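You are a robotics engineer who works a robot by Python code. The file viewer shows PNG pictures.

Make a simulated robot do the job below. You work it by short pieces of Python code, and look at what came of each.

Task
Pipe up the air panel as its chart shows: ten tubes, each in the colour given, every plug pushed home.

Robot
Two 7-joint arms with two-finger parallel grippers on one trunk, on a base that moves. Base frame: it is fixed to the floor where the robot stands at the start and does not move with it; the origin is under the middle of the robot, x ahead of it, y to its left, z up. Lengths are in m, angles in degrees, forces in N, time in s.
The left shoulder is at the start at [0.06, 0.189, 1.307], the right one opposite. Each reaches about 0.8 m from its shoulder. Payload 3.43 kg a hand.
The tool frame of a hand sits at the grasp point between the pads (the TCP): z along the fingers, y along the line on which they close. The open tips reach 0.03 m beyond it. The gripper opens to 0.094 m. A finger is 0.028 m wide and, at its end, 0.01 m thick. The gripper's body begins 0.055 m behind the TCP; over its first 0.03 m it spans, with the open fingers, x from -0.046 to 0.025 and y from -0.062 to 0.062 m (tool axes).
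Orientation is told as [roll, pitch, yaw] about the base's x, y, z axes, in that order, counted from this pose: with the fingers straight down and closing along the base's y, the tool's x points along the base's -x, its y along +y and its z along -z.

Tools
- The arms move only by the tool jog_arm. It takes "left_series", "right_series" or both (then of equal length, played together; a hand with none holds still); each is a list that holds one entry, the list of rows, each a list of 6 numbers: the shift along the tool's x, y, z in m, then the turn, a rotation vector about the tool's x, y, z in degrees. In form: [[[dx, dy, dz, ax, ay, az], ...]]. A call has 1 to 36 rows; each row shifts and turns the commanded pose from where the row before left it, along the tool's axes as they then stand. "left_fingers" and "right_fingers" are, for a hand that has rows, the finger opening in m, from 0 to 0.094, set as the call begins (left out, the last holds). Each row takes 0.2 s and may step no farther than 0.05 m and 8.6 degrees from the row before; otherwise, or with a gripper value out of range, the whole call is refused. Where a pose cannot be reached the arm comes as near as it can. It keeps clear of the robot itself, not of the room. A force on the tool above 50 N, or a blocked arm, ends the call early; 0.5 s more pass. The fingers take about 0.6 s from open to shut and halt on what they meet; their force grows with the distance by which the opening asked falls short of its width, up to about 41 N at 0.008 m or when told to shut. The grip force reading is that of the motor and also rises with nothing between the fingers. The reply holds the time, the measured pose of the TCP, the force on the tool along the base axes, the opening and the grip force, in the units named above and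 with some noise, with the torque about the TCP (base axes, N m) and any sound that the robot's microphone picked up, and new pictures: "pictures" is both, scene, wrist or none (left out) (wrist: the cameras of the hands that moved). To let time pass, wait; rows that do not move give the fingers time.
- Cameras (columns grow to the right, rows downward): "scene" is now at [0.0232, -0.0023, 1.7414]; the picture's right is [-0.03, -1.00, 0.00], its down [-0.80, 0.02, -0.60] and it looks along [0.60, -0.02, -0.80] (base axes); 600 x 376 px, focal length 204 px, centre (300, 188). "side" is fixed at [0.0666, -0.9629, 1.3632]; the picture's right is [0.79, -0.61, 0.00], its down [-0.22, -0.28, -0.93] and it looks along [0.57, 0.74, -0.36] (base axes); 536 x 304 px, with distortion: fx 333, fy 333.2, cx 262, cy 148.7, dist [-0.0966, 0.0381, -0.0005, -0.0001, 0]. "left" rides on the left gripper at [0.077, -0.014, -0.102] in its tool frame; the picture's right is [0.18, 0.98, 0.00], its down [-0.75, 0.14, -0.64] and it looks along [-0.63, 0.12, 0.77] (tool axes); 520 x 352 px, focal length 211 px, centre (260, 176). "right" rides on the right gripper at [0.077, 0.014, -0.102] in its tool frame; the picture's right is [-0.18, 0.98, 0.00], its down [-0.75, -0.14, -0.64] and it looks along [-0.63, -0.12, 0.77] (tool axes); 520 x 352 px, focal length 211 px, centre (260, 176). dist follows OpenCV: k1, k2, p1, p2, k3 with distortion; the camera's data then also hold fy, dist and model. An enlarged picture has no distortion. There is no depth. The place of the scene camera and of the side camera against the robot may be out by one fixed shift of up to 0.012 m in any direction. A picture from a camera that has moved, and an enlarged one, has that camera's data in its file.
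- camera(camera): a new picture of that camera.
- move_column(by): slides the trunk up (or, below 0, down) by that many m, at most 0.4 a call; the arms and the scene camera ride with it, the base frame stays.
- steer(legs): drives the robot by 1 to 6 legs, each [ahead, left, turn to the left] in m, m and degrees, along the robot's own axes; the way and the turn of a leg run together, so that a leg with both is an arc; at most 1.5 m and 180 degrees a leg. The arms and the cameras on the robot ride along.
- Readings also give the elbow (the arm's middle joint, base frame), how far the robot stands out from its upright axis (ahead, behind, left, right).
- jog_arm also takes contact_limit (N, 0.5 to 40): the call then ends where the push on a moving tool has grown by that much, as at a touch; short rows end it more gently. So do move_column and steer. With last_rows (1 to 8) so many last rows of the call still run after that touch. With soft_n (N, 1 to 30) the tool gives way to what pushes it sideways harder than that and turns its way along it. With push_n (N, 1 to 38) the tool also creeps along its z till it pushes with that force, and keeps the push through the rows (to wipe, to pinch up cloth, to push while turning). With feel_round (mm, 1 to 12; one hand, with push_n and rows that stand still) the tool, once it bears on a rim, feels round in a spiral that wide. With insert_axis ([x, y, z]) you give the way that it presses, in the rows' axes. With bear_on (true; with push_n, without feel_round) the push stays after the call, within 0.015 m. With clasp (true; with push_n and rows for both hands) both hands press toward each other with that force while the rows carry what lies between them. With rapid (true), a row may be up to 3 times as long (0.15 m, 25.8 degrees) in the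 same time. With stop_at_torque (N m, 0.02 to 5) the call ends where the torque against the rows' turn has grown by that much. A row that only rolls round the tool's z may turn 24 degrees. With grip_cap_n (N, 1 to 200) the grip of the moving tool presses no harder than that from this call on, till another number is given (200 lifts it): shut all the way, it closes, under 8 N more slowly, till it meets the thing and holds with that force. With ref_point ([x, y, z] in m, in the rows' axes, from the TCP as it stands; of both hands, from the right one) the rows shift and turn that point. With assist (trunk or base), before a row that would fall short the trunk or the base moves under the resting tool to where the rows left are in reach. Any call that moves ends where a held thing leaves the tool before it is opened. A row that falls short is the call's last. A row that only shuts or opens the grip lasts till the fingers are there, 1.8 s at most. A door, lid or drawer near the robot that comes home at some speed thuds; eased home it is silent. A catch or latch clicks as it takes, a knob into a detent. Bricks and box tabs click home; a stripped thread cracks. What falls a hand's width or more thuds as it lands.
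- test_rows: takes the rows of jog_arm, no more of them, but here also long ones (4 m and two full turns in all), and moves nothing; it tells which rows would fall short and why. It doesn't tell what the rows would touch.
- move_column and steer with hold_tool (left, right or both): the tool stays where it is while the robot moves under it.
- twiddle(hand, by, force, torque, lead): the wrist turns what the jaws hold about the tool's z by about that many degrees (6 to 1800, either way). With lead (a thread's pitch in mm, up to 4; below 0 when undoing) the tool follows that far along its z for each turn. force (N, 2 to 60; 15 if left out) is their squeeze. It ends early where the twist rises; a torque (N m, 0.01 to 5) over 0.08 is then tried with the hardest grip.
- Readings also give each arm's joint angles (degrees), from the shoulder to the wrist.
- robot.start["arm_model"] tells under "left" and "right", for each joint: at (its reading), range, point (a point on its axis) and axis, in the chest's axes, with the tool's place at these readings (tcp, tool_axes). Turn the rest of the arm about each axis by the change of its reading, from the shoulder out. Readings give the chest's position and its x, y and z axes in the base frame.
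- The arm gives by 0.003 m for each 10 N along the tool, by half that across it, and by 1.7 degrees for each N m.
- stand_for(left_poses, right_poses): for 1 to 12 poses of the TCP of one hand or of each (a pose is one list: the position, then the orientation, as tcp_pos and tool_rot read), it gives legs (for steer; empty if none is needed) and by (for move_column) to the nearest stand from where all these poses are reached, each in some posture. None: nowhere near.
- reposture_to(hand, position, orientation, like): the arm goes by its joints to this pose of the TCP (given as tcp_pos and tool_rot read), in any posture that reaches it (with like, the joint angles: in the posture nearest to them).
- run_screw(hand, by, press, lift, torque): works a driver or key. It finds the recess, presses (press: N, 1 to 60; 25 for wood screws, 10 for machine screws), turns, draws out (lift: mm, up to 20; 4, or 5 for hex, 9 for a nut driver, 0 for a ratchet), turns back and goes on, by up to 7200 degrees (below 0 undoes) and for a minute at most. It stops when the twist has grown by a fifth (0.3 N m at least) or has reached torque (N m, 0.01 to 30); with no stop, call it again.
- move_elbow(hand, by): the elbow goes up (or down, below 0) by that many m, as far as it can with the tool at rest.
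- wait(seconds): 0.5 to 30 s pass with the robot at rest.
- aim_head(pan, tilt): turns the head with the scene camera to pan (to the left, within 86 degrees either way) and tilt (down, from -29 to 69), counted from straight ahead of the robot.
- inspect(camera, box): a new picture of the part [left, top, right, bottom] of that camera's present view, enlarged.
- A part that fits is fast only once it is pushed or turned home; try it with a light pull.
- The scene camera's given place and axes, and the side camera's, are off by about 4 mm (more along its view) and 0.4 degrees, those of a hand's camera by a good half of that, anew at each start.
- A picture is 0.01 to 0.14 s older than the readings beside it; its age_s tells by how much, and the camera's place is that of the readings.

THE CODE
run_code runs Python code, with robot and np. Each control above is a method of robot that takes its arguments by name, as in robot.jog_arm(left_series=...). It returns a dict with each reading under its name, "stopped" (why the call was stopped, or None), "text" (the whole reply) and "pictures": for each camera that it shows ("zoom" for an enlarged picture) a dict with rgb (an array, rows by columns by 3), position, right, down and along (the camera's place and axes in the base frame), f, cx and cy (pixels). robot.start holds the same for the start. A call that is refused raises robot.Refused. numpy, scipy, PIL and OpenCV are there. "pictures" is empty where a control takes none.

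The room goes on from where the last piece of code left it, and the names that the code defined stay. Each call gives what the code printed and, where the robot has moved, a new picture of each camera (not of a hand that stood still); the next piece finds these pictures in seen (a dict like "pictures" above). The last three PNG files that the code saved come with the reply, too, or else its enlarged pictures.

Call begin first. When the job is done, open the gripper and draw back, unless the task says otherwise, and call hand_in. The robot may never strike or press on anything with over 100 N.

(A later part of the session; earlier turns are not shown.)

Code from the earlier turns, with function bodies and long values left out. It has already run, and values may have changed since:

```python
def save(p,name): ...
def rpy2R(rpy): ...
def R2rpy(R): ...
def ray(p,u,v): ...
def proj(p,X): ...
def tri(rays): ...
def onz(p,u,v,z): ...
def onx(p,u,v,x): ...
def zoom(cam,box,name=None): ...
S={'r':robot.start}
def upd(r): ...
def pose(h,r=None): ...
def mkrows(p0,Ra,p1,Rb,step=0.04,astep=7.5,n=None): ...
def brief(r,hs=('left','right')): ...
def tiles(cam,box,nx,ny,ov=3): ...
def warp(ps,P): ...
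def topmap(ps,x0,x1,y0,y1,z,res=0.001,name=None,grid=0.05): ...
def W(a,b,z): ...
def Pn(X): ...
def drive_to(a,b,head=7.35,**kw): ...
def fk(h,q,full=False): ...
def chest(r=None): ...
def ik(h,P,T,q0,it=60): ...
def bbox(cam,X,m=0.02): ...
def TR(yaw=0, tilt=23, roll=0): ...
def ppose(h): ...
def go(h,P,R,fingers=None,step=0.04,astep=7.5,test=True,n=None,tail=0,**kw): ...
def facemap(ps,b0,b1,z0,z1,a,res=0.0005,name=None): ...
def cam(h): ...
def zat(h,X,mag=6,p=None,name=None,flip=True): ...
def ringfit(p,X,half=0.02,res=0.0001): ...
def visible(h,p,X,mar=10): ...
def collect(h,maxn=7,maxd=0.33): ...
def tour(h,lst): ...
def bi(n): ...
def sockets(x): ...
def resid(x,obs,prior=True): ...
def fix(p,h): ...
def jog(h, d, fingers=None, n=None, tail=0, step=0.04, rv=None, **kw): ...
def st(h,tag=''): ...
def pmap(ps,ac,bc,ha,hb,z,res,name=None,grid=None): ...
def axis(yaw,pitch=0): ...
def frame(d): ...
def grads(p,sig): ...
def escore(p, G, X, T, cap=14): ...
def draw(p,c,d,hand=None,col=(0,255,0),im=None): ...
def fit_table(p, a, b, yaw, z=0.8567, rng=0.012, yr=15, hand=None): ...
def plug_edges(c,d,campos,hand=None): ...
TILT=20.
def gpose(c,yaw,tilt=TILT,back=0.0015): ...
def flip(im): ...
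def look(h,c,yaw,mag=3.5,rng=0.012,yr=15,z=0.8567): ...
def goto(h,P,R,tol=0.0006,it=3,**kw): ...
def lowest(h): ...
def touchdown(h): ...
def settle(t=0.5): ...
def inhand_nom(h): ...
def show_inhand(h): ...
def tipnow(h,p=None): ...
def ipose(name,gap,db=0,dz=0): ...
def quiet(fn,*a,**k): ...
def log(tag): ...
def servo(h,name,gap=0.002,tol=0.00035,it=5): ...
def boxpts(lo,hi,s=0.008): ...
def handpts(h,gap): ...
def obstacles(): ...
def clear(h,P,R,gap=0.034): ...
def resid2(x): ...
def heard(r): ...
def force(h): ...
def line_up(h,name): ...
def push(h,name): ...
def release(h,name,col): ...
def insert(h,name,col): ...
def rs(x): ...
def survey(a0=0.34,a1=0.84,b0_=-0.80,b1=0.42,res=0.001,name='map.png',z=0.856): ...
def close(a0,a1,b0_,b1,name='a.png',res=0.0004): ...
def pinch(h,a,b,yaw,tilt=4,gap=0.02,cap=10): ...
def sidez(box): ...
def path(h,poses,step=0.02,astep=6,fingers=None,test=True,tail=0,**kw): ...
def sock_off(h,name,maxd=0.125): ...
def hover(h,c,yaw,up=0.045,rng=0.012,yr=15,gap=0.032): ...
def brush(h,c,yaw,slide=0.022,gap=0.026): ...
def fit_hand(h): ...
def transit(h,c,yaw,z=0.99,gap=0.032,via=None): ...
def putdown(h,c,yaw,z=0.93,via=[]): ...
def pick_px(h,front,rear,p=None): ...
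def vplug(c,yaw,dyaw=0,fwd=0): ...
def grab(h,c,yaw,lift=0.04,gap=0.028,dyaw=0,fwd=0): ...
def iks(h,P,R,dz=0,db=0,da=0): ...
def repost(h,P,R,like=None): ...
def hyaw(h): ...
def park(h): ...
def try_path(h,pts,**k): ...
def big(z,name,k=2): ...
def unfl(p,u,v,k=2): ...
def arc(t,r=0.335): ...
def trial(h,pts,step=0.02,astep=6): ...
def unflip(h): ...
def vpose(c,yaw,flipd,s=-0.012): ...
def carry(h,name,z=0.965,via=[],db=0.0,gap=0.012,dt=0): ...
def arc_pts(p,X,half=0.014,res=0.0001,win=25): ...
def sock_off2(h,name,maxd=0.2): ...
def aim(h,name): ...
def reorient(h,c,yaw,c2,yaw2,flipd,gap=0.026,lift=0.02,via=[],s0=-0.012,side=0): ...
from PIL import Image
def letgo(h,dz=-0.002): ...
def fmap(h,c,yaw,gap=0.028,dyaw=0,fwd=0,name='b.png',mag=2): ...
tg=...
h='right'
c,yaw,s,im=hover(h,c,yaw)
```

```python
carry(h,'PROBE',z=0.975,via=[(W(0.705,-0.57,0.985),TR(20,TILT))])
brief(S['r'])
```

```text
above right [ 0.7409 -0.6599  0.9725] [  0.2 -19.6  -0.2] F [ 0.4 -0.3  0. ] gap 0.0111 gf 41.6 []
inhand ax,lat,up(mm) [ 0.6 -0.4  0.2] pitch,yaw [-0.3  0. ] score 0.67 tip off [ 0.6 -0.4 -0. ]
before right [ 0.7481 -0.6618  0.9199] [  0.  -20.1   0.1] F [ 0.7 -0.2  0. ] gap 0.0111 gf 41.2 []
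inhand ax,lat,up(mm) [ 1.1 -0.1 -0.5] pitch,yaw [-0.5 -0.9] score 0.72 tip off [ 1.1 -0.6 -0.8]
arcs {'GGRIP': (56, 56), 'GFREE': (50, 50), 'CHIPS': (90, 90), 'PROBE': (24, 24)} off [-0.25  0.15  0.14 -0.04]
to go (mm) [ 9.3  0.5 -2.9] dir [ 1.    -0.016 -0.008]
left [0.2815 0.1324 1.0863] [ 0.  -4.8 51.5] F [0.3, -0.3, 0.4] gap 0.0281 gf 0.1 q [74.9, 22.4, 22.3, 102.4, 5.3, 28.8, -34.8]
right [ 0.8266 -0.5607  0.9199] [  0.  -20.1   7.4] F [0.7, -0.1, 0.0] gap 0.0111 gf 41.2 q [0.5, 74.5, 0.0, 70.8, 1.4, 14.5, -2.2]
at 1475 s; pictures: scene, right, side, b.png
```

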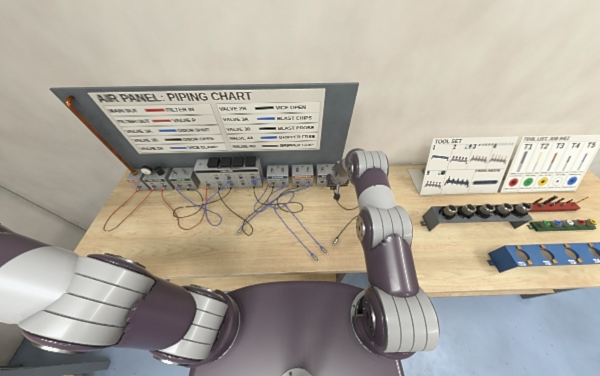

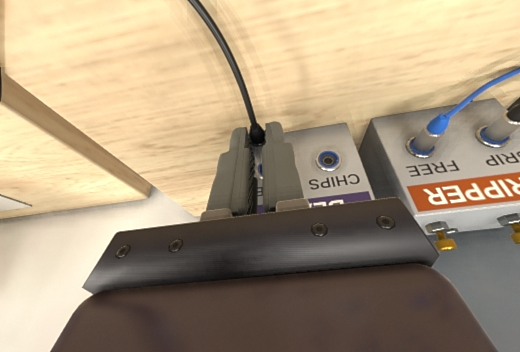

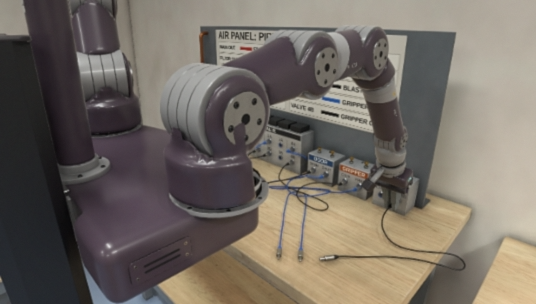

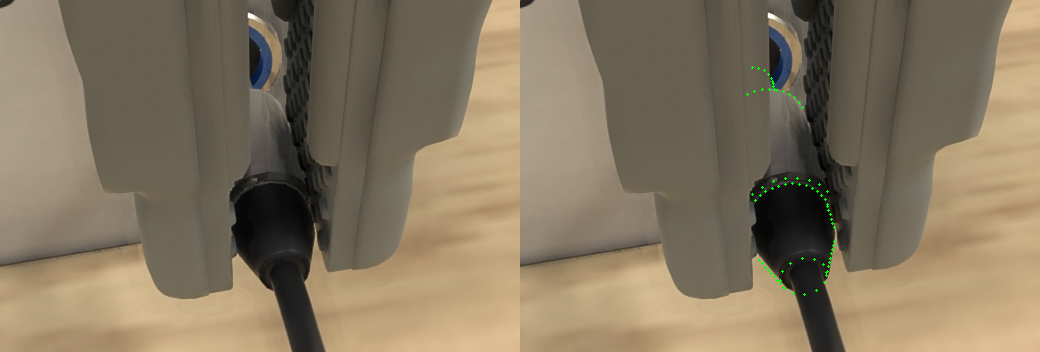

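```python
insert(h,'PROBE','black')
```

```text
aim [ 9.3  0.5 -2.9] 10
aim [ 6.4 -0.4  1.2] 10
aim [ 2.7 -0.1  0.8] 10
aim [0.7 0.1 0.8] 10
3.3:(0,0,0) 2.5:(0,-1,0) 6.0:(-2,-1,-0) 7.3:(-4,-1,1) 8.3:(-5,1,2) 10.6:(-8,-2,3) 11.1:(-9,-2,3) 12.5:(-12,-2,3) 13.4:(-9,-3,2) 15.5:(-10,-2,4)['heard: snap'] 17.0:(-12,-1,2) 17.1:(-19,0,5)
snap True depth [-14.9   0.3   0.3] 6
pull -13.8 -5.3 -4.0 -4.1 2.3 depth [-15.    0.2   0.5] 6
[]
[]
off right [ 0.7551 -0.6591  0.9655] [ -0.1 -20.1   0.1] F [-0.1  1.   0.4] gap 0.0283 gf 0.1 []
at 1494 s; pictures: scene, right, side, c.png
```

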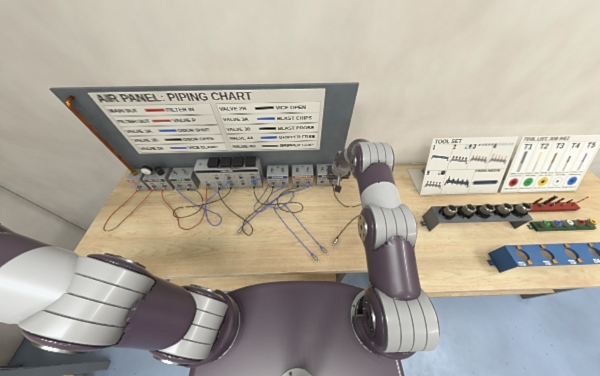

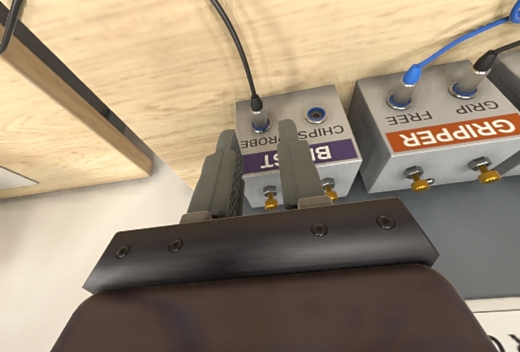

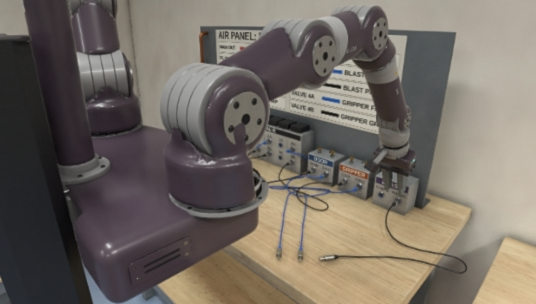

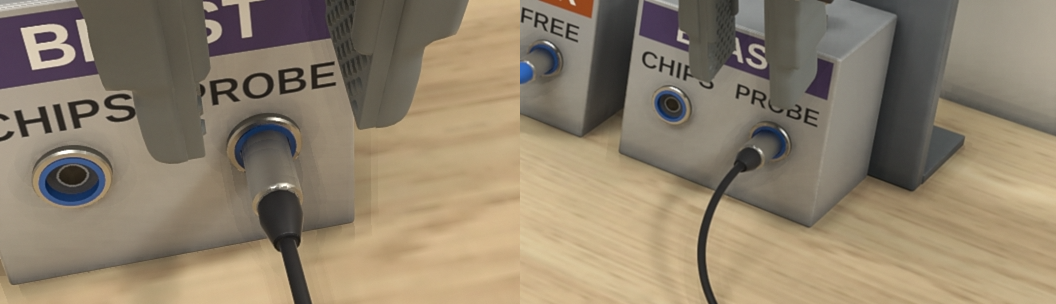

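```python
park('right');settle()
im=survey(0.36,0.82,-0.85,-0.15,0.0006,'map.png')
for hh,db in[('left',0),('right',0),('right',0.12),('right',0.2)]:
    print(hh,'base b',-0.468+db)
    for n in['C2','C1','CHIPS','s3B','s3A','R2']:
        o=iks(hh,*tg[n],db=db)
        print(' ',n,[(round(m),q.round().astype(int).tolist()) for m,q in o[:2]])
```

```text
left base b -0.468
  C2 [(22, [-37, 59, 33, 66, 37, 33, -139]), (12, [-37, 81, -14, 96, -137, -29, 35])]
  C1 [(22, [-35, 50, 43, 73, 44, 28, -150]), (15, [-35, 77, -11, 108, -123, -23, 16])]
  CHIPS []
  s3B [(30, [8, 77, 12, 47, 6, 25, -13])]
  s3A [(28, [8, 68, 14, 52, 6, 27, -12])]
  R2 []
right base b -0.468
  C2 [(1, [-20, 39, 64, 59, -10, 37, 171])]
  C1 []
  CHIPS [(30, [-5, 76, 12, 47, -4, 25, 8])]
  s3B []
  s3A []
  R2 [(4, [3, 54, 37, 74, 16, 34, -168]), (3, [3, 78, -13, 106, -161, -28, 8])]
right base b -0.34800000000000003
  C2 [(19, [0, 74, -7, 114, 142, -19, 1]), (8, [0, 38, 64, 65, -23, 32, 164])]
  C1 [(25, [-8, 69, 0, 116, 139, -15, 12]), (2, [-8, 34, 68, 69, -21, 29, 170])]
  CHIPS [(29, [8, 77, 11, 46, 6, 26, -13])]
  s3B []
  s3A []
  R2 []
right base b -0.268
  C2 [(15, [13, 38, 65, 61, -29, 33, 157]), (8, [13, 30, 87, 38, 156, -41, -30])]
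  C1 [(34, [7, 66, 8, 112, 123, -17, 13]), (9, [7, 31, 73, 64, -29, 29, 163])]
  CHIPS [(23, [16, 83, 7, 38, 10, 32, -24])]
  s3B []
  s3A [(2, [-26, 97, -7, 19, -11, 53, 30])]
  R2 []
at 1498 s; pictures: scene, right, side, map.png
```

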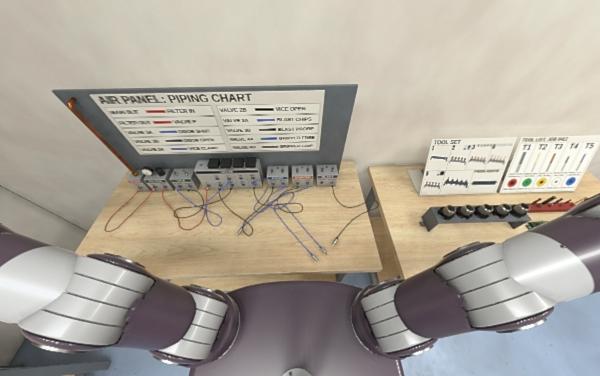

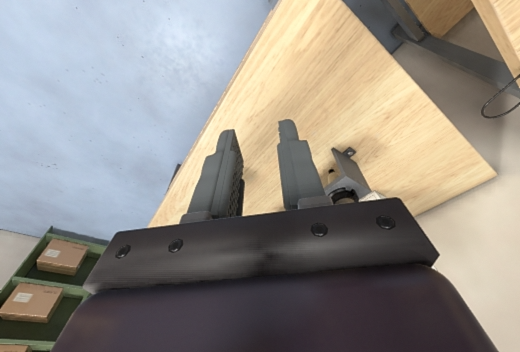

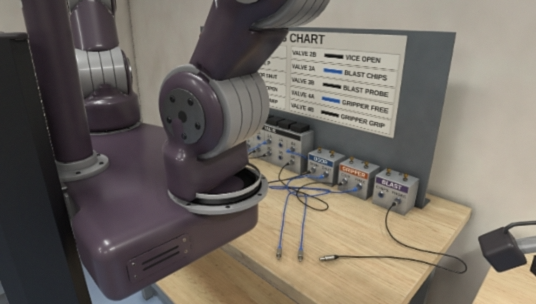

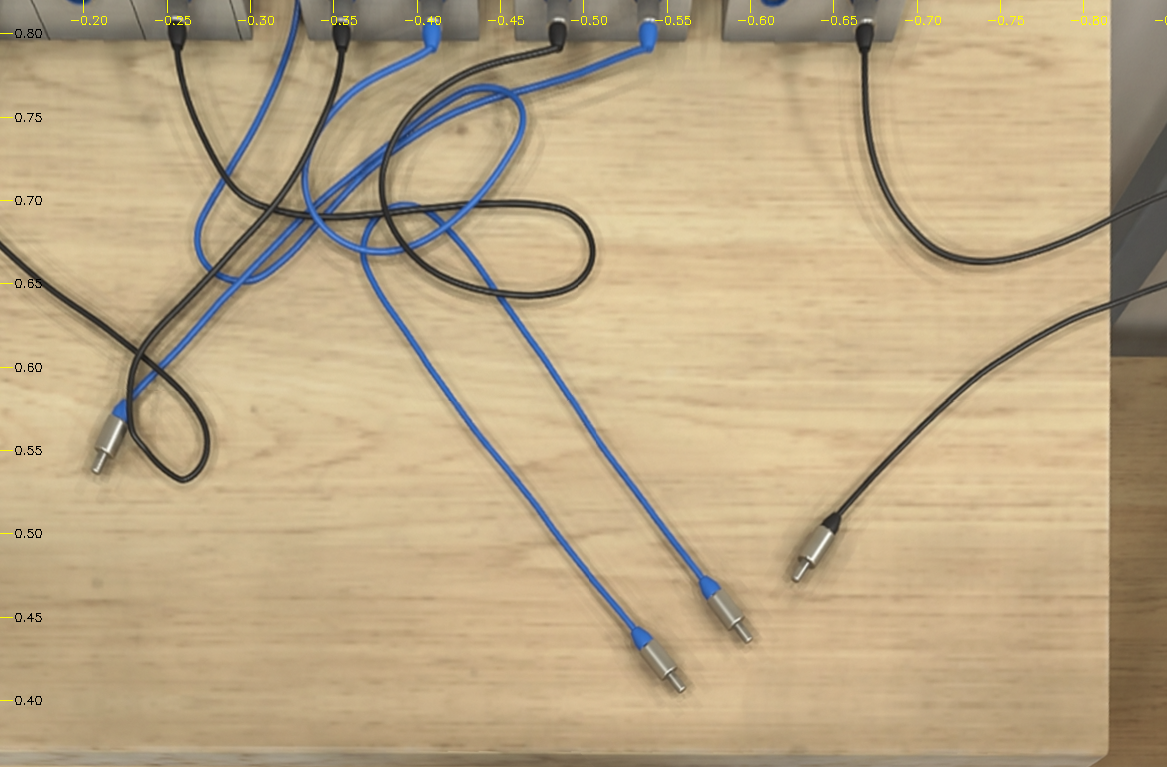

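```python
drive_to(0.12,-0.27);settle()
c=[0.445,-0.592];yaw=-143
P,R=gpose(c,yaw);q=Pn(P)
pts=[(W(0.44,-0.72,1.06),TR(-70,5)),(W(0.48,-0.60,1.02),TR(-120,14)),(W(q[0],q[1],0.99),R),(P+[0,0,0.045],R)]
```

```text
base [ 0.1225 -0.2669  0.    ] 7.4 None [0.25, 0.258, 0.611, 0.614]
at 1501 s; pictures: scene, right, left, side
```

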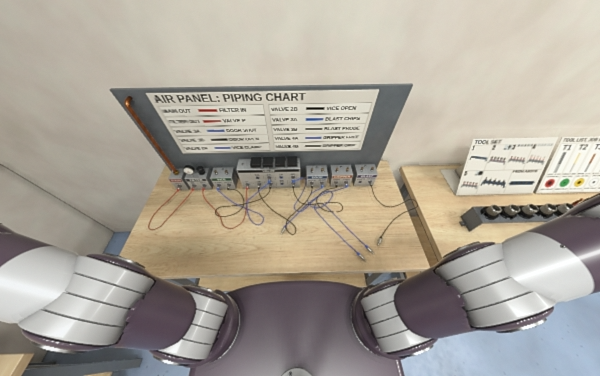

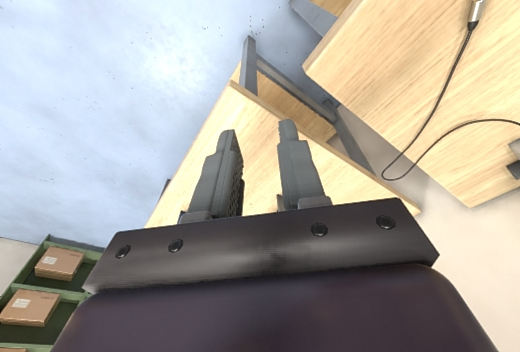

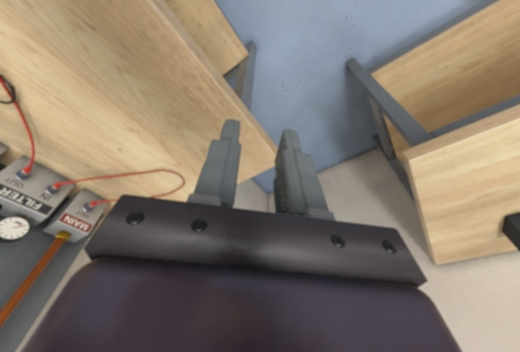

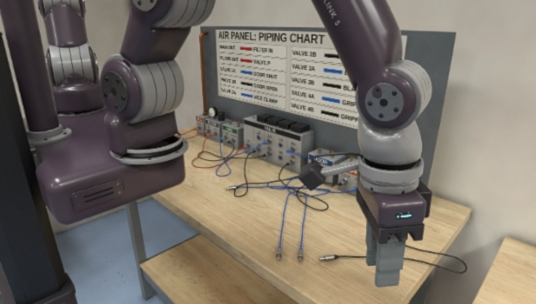

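```python
if try_path(h,pts,step=0.04,astep=7.5,fingers=0.032):
    c,yaw,s,im=hover(h,c,yaw)
    Image.fromarray(im).save('a.png');brief(S['r'])
    fmap(h,c,yaw,0.026)
```

```text
clear 0.1741
hover right [ 0.4651 -0.5764  0.9279] [   0.   -19.6 -142.8] F [ 0.5 -0.3  0.7] gap 0.0323 gf 0.1 []
plug [ 0.4469 -0.592   0.8567] -142.8 score 0.67
left [0.2557 0.3267 1.0866] [ 0.  -4.9 51.9] F [0.6, -0.4, 0.0] gap 0.0281 gf 0.0 q [74.8, 22.2, 22.6, 102.2, 5.2, 28.9, -34.6]
right [ 0.535  -0.5122  0.9279] [   0.   -19.6 -135.5] F [0.5, -0.2, 0.7] gap 0.0323 gf 0.1 q [12.7, 39.7, 39.5, 90.8, -34.5, 26.9, 163.2]
at 1506 s; pictures: scene, right, side, a.png, b.png
```

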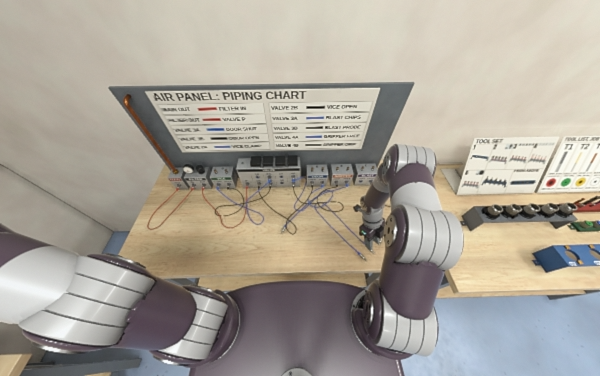

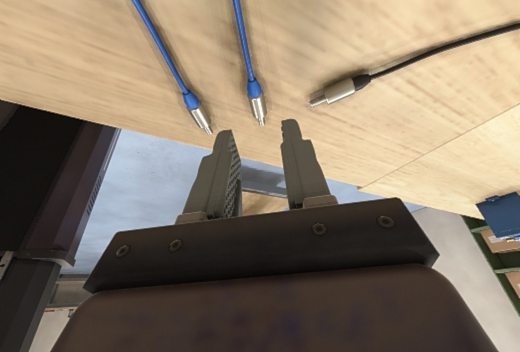

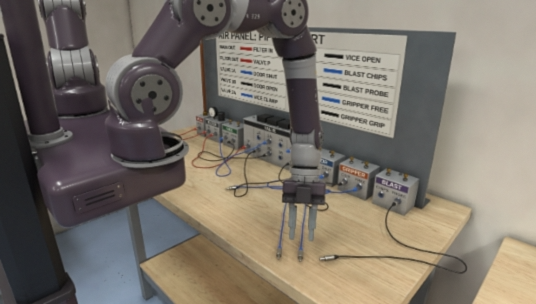

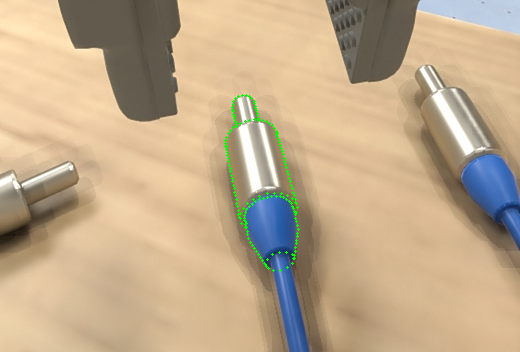

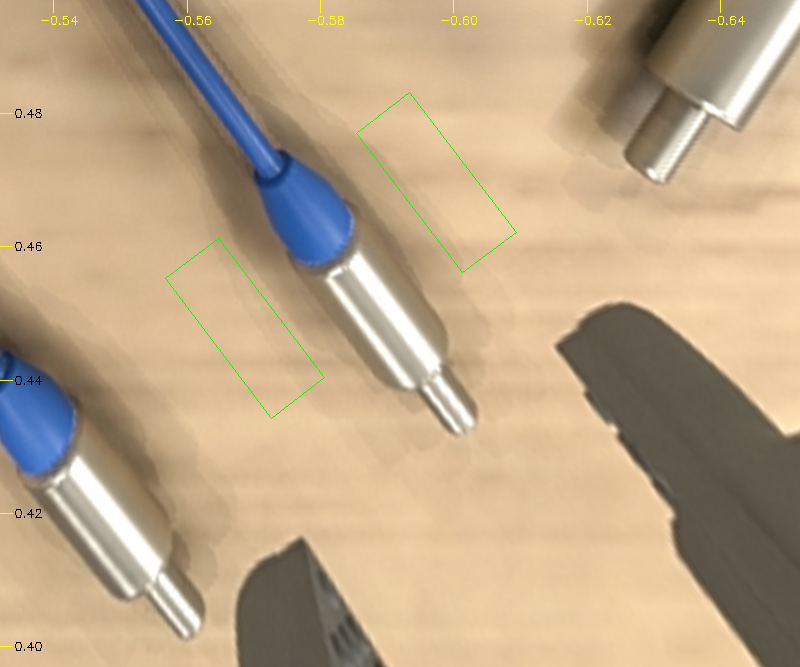

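```python
grab(h,c,yaw,lift=0.035,gap=0.026)
```

```text
plug [ 0.4464 -0.5918  0.8567] -142.6 score 0.68
STOPPED: stopped in row 12 (right hand): the force on the tool changed by as much as was asked; the commanded pose now 
touch right [ 0.4656 -0.5749  0.8828] [  -0.2  -20.1 -142.8] F [ 0.3 -0.7  0.3] gap 0.0262 gf 0.1 []
lowest 0.8497
fine [ 0.7 -0.4  0.2] 0.68
shut right [ 0.4654 -0.5752  0.883 ] [   0.2  -20.5 -142.8] F [ 1.1 -0.2  0.3] gap 0.0114 gf 40.6 []
lifted right [ 0.4668 -0.5761  0.9195] [   0.2  -20.5 -142.8] F [-0.4  0.7 -0.1] gap 0.0114 gf 40.6 []
inhand ax,lat,up(mm) [0.2 0.1 0.7] pitch,yaw [-2.3 -0.5] score 0.82 tip off [ 0.1 -0.2 -0.6]
at 1515 s; pictures: scene, right, side, a.png
```

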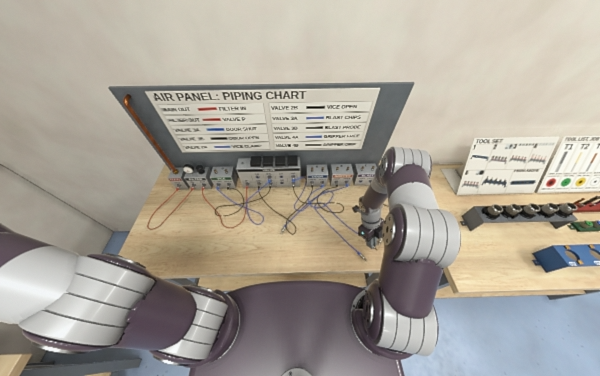

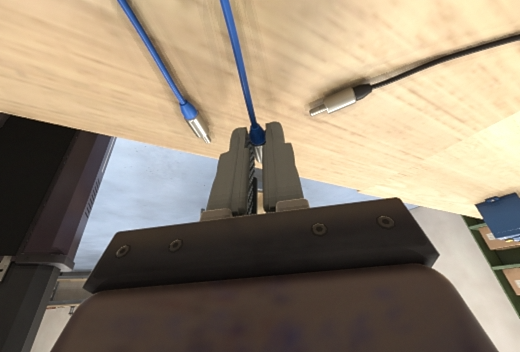

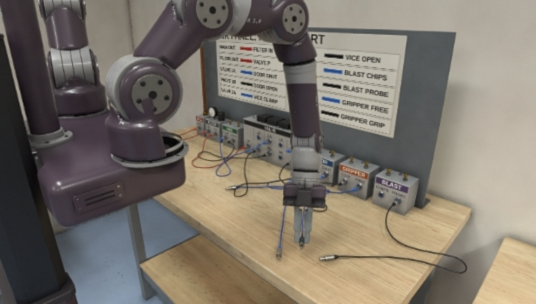

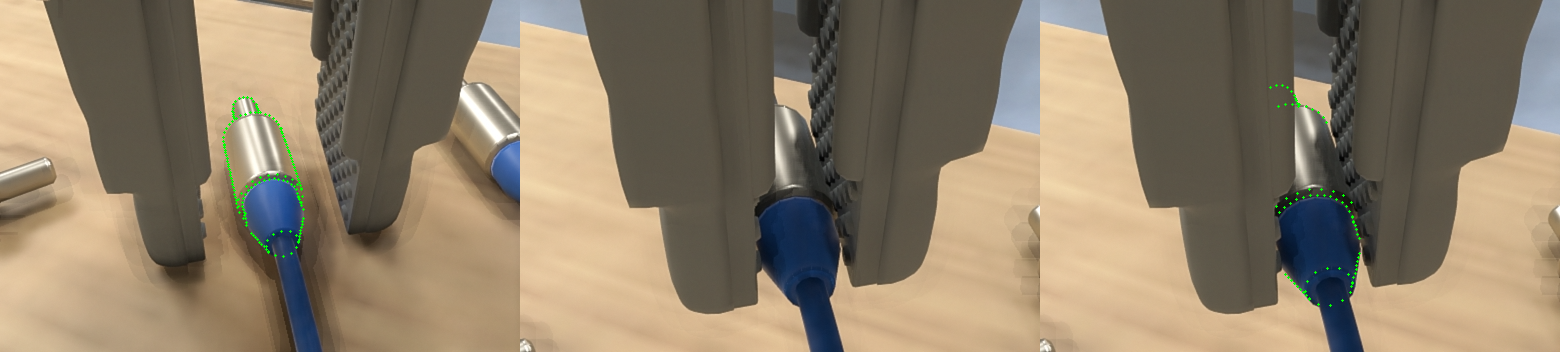

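```python
path(h,[(W(0.53,-0.615,0.945),TR(-120,TILT)),(W(0.62,-0.64,0.96),TR(-80,TILT)),(W(0.69,-0.63,0.965),TR(-35,TILT))],step=0.02,astep=7)
settle();brief(S['r'])
carry(h,'CHIPS',z=0.96)
brief(S['r'])
```

```text
left [0.2556 0.3271 1.088 ] [ 0.  -4.7 51.9] F [0.2, 0.4, -0.2] gap 0.0281 gf 0.1 q [74.9, 22.2, 22.6, 102.2, 5.2, 28.9, -34.7]
right [ 0.7639 -0.5363  0.9648] [  0.3 -19.8 -27.8] F [-0.8, 0.8, 0.3] gap 0.0114 gf 40.6 q [16.3, 59.7, 8.3, 80.8, -26.4, 13.5, 43.4]
above right [ 0.7424 -0.6084  0.9607] [ -0.1 -20.1   0.2] F [-0.1  0.  -0.4] gap 0.0114 gf 41.0 []
inhand ax,lat,up(mm) [ 1.2 -0.2 -1.1] pitch,yaw [ 0.2 -0.7] score 0.79 tip off [ 1.2 -0.6 -1. ]
before right [ 0.747  -0.6092  0.9155] [ -0.1 -20.1   0.2] F [ 0.5  0.3 -0.6] gap 0.0114 gf 41.1 []
inhand ax,lat,up(mm) [ 0.4 -0.1 -0.2] pitch,yaw [ 0.5 -1. ] score 0.78 tip off [ 0.3 -0.7  0.1]
arcs {'GGRIP': (63, 63), 'GFREE': (63, 63), 'CHIPS': (20, 20), 'PROBE': (23, 23)} off [-1.39 -1.36 -0.26 -0.07]
to go (mm) [10.6  0.3  1.6] dir [ 1.    -0.015  0.011]
left [0.2555 0.3271 1.088 ] [ 0.  -4.8 51.9] F [-0.4, 0.3, 0.5] gap 0.0281 gf 0.0 q [74.9, 22.2, 22.6, 102.2, 5.2, 28.9, -34.8]
right [ 0.8188 -0.5086  0.9155] [ -0.1 -20.1   7.5] F [0.5, 0.4, -0.6] gap 0.0114 gf 41.1 q [16.8, 77.5, 1.1, 62.0, 16.4, 20.8, -31.4]
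at 1525 s; pictures: scene, right, side, b.png
```

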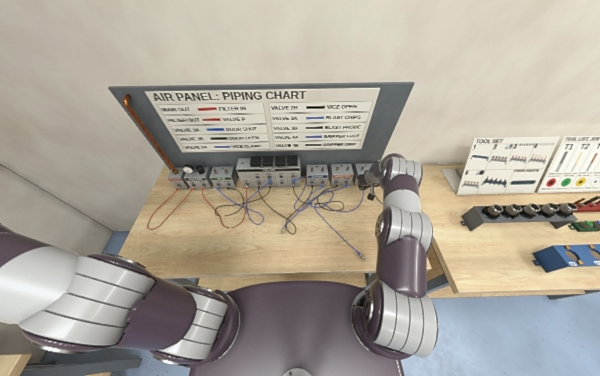

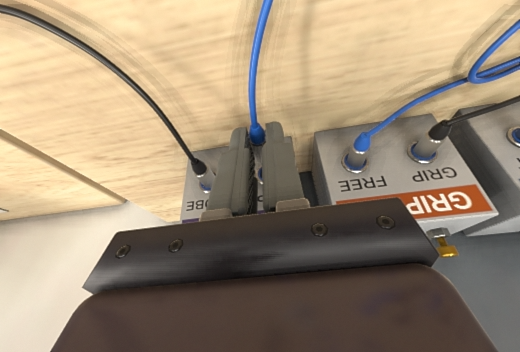

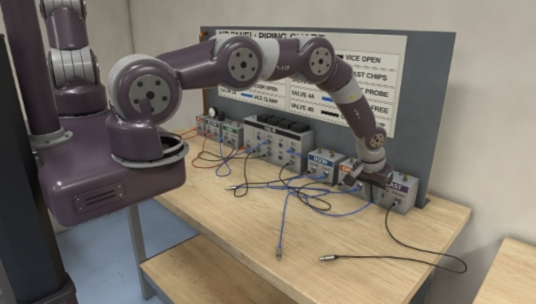

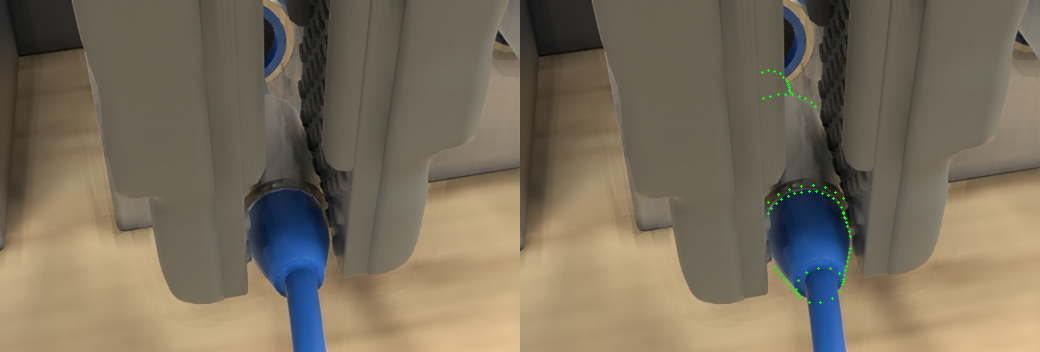

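```python
insert(h,'CHIPS','blue')
```

```text
aim [10.6  0.3  1.6] 8
aim [6.6 0.8 0.3] 9
aim [2.6 0.2 0.5] 10
aim [ 0.9 -0.4  0.3] 9
1.9:(-1,1,0) 3.5:(0,-0,1) 3.7:(-6,-2,2) 7.2:(-5,-4,1) 7.4:(-5,-2,2) 9.4:(-4,-4,2) 9.9:(-7,-4,3) 10.6:(-10,-3,1) 12.0:(-12,-4,2) 13.6:(-10,-5,1)['heard: snap'] 15.9:(-12,-4,2) 16.0:(-17,-5,2) 16.1:(-20,-4,4)
snap True depth [-15.3   0.1   0.6] 7
pull -15.0 -10.1 -2.3 0.7 2.8 depth [-15.2   0.    0.5] 8
[]
[]
off right [ 0.7549 -0.6091  0.9692] [  0.1 -20.4  -0. ] F [ 0.3 -0.1  0. ] gap 0.0279 gf 0.0 []
at 1544 s; pictures: scene, right, side, c.png
```

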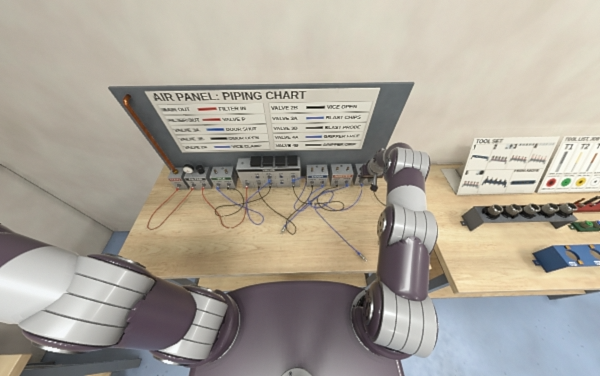

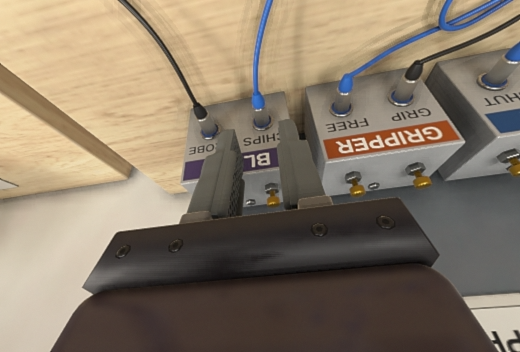

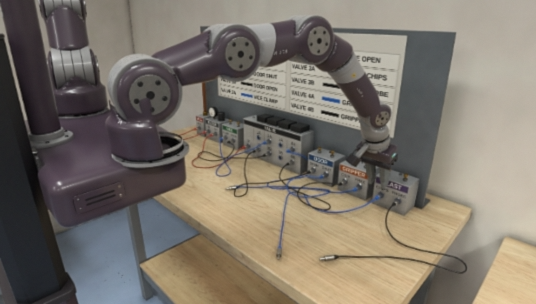

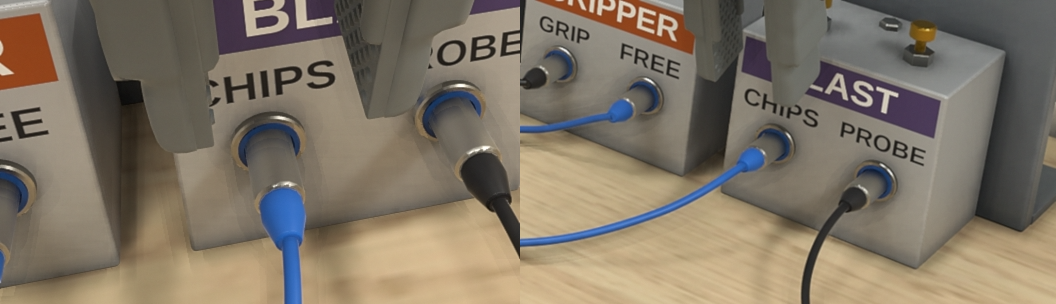

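```python
park('right');drive_to(0.12,-0.475);settle()
im=survey(0.36,0.82,-0.85,-0.15,0.0006,'map.png')
c=[0.484,-0.632];yaw=146
transit(h,c,yaw,via=[(W(0.46,-0.84,1.07),TR(0,0)),(W(0.56,-0.72,1.03),TR(70,3)),(W(0.54,-0.66,0.99),TR(120,14))])
c,yaw,s,im=hover(h,c,yaw)
Image.fromarray(im).save('a.png');brief(S['r'])
fmap(h,c,yaw,0.026)
```

```text
base [ 0.1211 -0.4768  0.    ] 7.0 None [0.248, 0.259, 0.608, 0.603]
clear 0.1561
hover right [ 0.5069 -0.6462  0.9265] [  0.  -20.3 146.4] F [ 1.2 -0.3  0.3] gap 0.0321 gf 0.0 []
plug [ 0.4834 -0.6345  0.8567] 146.6 score 0.58
left [0.2787 0.1197 1.0863] [ 0.  -4.8 51.8] F [0.8, 0.1, 0.3] gap 0.0281 gf 0.0 q [74.8, 22.2, 22.6, 102.2, 5.2, 28.9, -34.6]
right [ 0.5854 -0.576   0.9265] [  0.  -20.3 153.7] F [1.2, -0.1, 0.3] gap 0.0321 gf 0.0 q [2.7, 49.8, 25.8, 89.6, 18.9, 33.7, -166.8]
at 1559 s; pictures: scene, right, left, side, map.png, a.png, b.png
```

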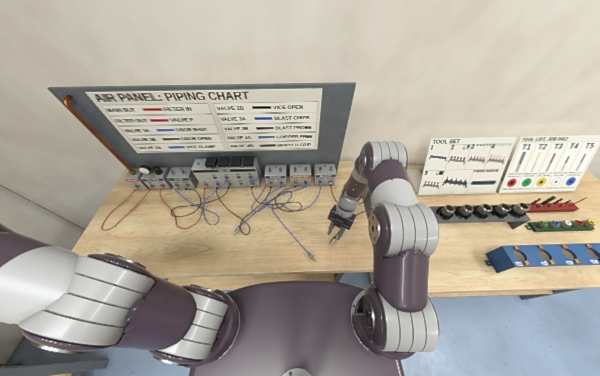

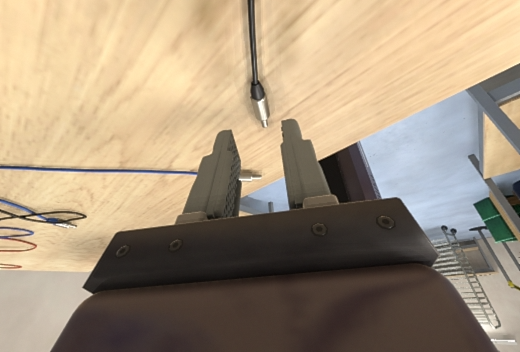

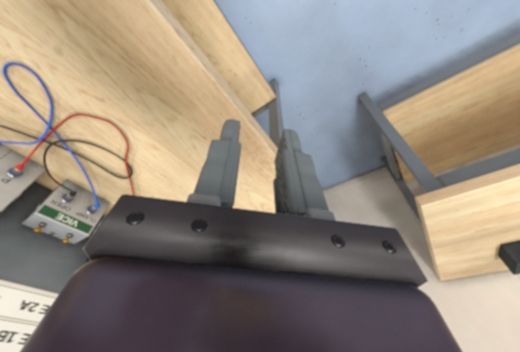

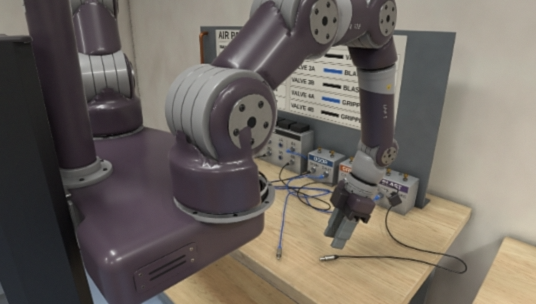

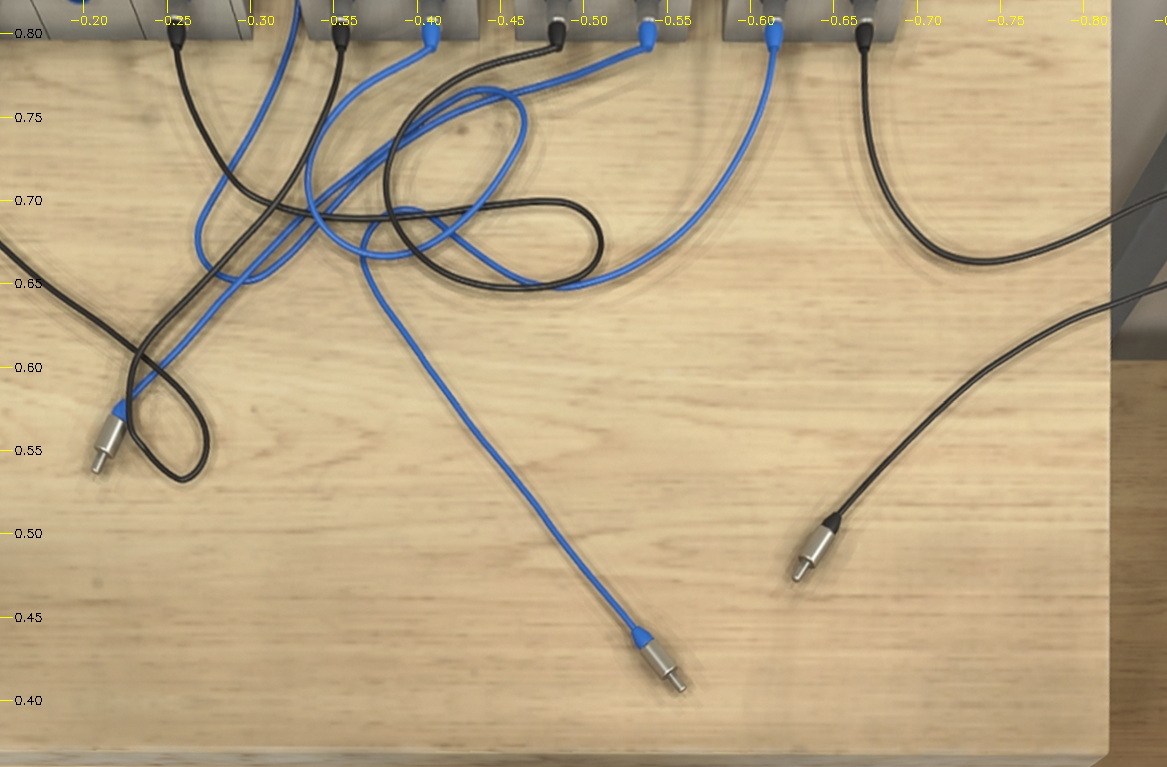

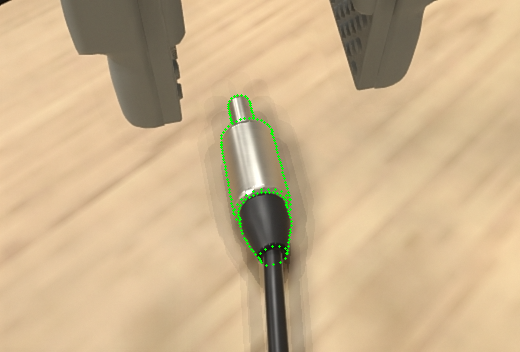

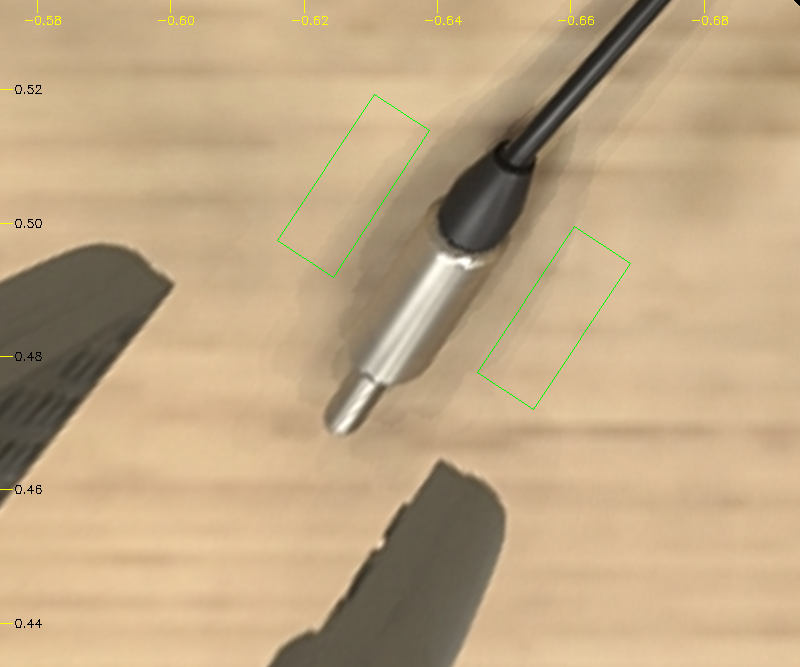

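```python
grab(h,c,yaw,lift=0.05,gap=0.026,dyaw=-2)
for db in(0.3,0.35,0.4):
    print(db,[(round(m),q.round().astype(int).tolist()) for m,q in iks('right',*tg['s3B'],db=db)[:1]])
```

```text
plug [ 0.4823 -0.6342  0.8567] 146.7 score 0.58
STOPPED: stopped in row 13 (right hand): the force on the tool changed by as much as was asked; the commanded pose now 
touch right [ 0.5017 -0.649   0.8828] [  0.1 -19.8 144.6] F [ 0.1 -0.8 -0.4] gap 0.0263 gf 0.0 []
lowest 0.8499
fine [-1.3 -2.1  0.2] 0.6
shut right [ 0.5027 -0.6479  0.8824] [ -0.2 -20.  144.6] F [-0.3 -0.5  1.9] gap 0.0116 gf 40.5 []
lifted right [ 0.5039 -0.6472  0.9321] [ -0.3 -20.  144.6] F [-1.1 -0.7 -0.5] gap 0.0116 gf 40.8 []
inhand ax,lat,up(mm) [0.3 0.2 1. ] pitch,yaw [-3.2  0.4] score 0.7 tip off [ 0.2  0.5 -0.8]
0.3 [(22, [-17, 82, 9, 37, -10, 33, 25])]
0.35 [(27, [-12, 78, 11, 43, -8, 28, 18])]
0.4 [(30, [-7, 75, 13, 47, -5, 25, 11])]
at 1568 s; pictures: scene, right, side, a.png
```

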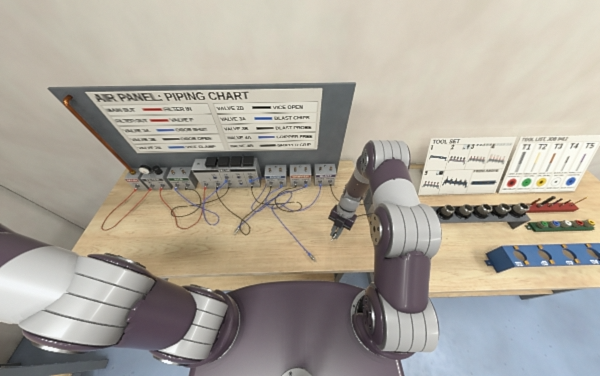

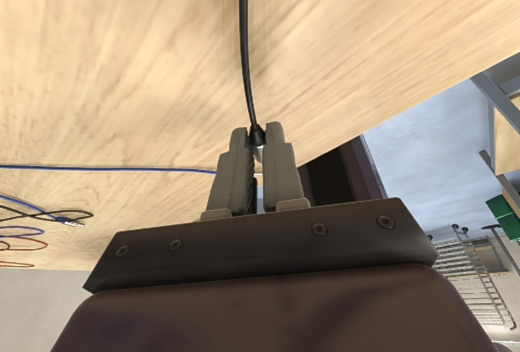

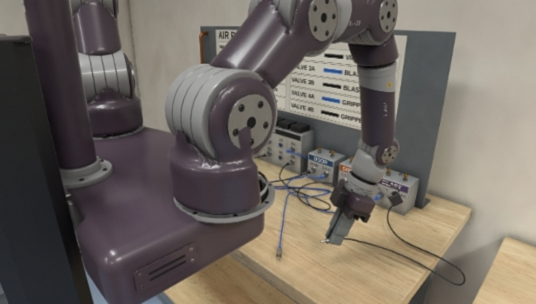

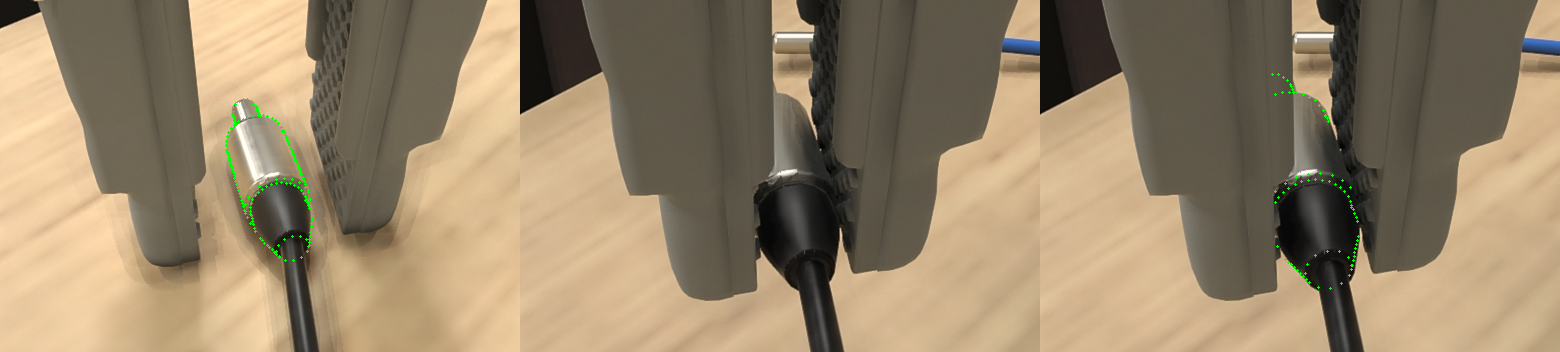

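```python
path(h,[(W(0.54,-0.64,0.98),TR(120,TILT)),(W(0.62,-0.62,1.04),TR(80,TILT))],step=0.02,astep=7);settle();brief(S['r'])
drive_to(0.12,-0.30,contact_limit=6);settle();st(h)
```

```text
left [0.2782 0.1197 1.0863] [-0.1 -4.8 51.8] F [0.9, -0.9, 0.2] gap 0.0281 gf 0.0 q [74.9, 22.2, 22.6, 102.2, 5.2, 28.9, -34.7]
right [ 0.693  -0.5352  1.0422] [ -0.1 -19.7  87.7] F [-0.5, 0.1, 0.9] gap 0.0116 gf 41.3 q [2.7, 39.5, 17.8, 89.8, 35.2, 35.8, -112.5]
base [ 0.118  -0.3049  0.    ] 7.4 None [0.55, 0.258, 0.611, 0.272]
 right [ 0.6182 -0.4425  1.0413] [ -0.  -19.7  80.4] F [-0.5 -0.9 -0.9] gap 0.0116 gf 40.8 []
at 1575 s; pictures: scene, right, left, side
```

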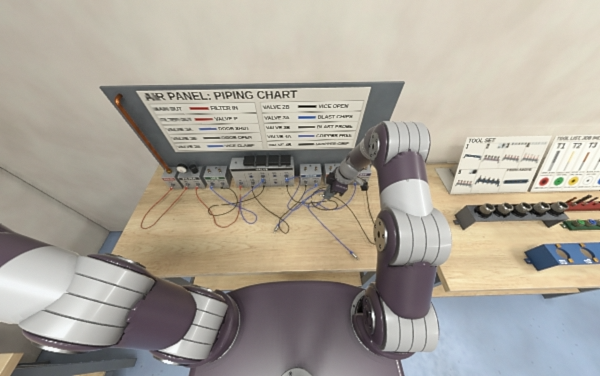

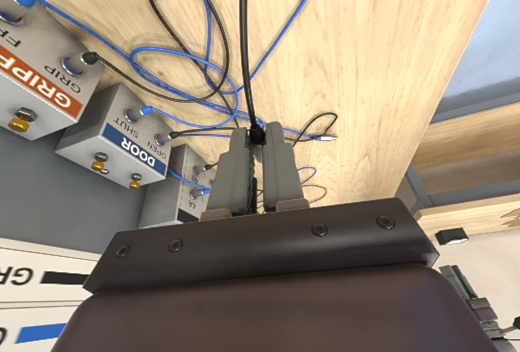

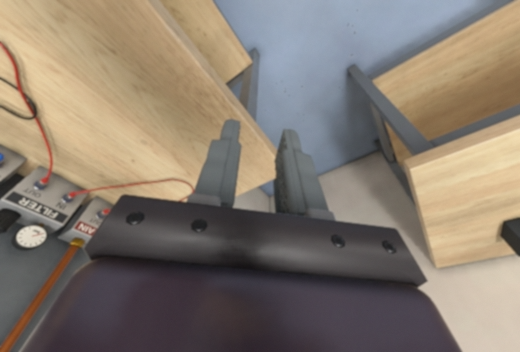

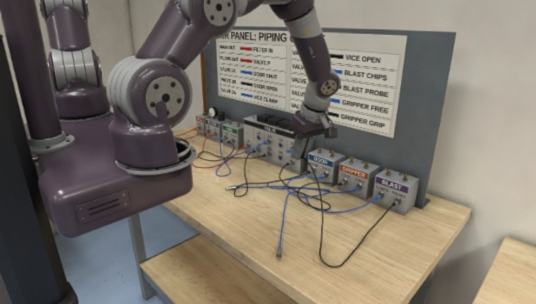

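```python
drive_to(0.12,-0.135,contact_limit=6);settle();st(h)
```

```text
base [ 0.1176 -0.13    0.    ] 7.5 None [0.55, 0.258, 0.61, 0.273]
 right [ 0.62   -0.2714  1.0404] [ -0.  -19.7  80.2] F [-0.   0.5  0. ] gap 0.0116 gf 40.4 []
at 1580 s; pictures: scene, right, left, side
```

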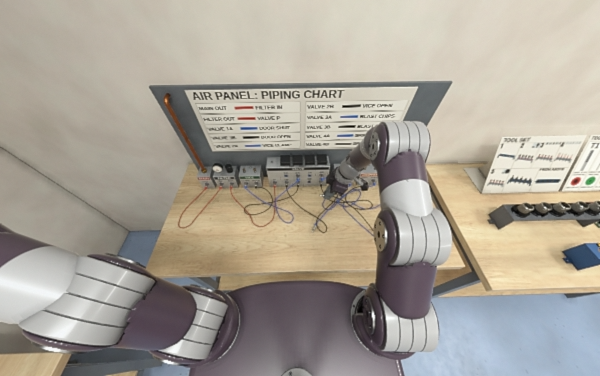

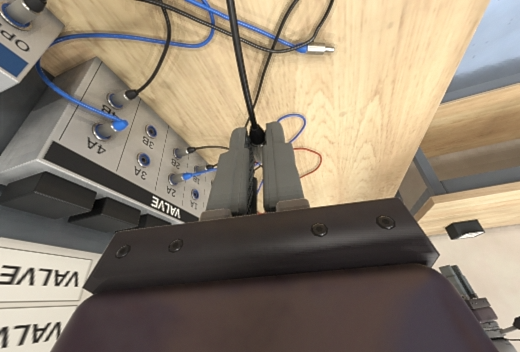

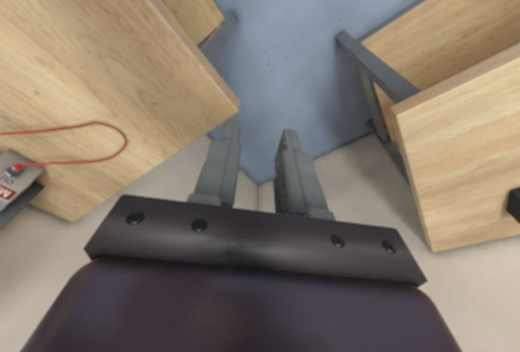

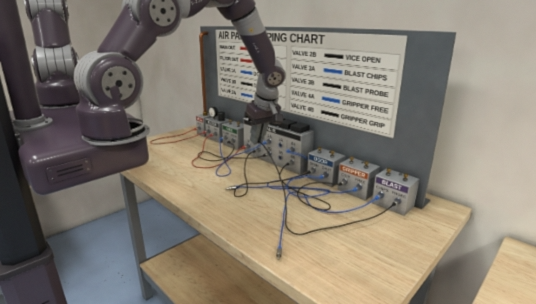

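```python
carry(h,'3B',z=0.945,via=[(W(0.64,-0.235,0.99),TR(45,TILT)),(W(0.68,-0.21,0.955),TR(12,TILT))])
brief(S['r'])
```

```text
above right [ 0.7447 -0.2048  0.9463] [ -0.1 -20.1   0.2] F [0.6 0.2 0.2] gap 0.0116 gf 41.2 []
inhand ax,lat,up(mm) [-0.3 -0.3  0.5] pitch,yaw [-3.3 -0.2] score 0.6 tip off [-0.3 -0.4 -1.4]
before right [ 0.7477 -0.2088  0.9181] [ -0.1 -20.2   0.1] F [ 0.6 -0.2 -1.1] gap 0.0116 gf 41.2 []
inhand ax,lat,up(mm) [1.  0.  0.2] pitch,yaw [-2.1  0.9] score 0.67 tip off [ 0.9  0.5 -1. ]
arcs {'P': (48, 48), '1B': (49, 55), '2B': (54, 54), '3B': (16, 16), '4B': (28, 30), 'DOPEN': (38, 38)} off [ 1.59  0.08  0.89 -0.1 ]
to go (mm) [12.6  1.6  0.1] dir [ 0.999  0.016 -0.035]
left [0.2343 0.4655 1.0865] [-0.1 -4.8 51.8] F [0.1, -0.5, -0.1] gap 0.0281 gf 0.0 q [74.9, 22.1, 22.6, 102.3, 5.2, 28.9, -34.7]
right [ 0.7683 -0.1114  0.9181] [ -0.1 -20.2   7.4] F [0.6, -0.1, -1.1] gap 0.0116 gf 41.2 q [-12.7, 82.9, -13.1, 73.2, -13.9, 17.8, 24.9]
at 1587 s; pictures: scene, right, side, b.png
```

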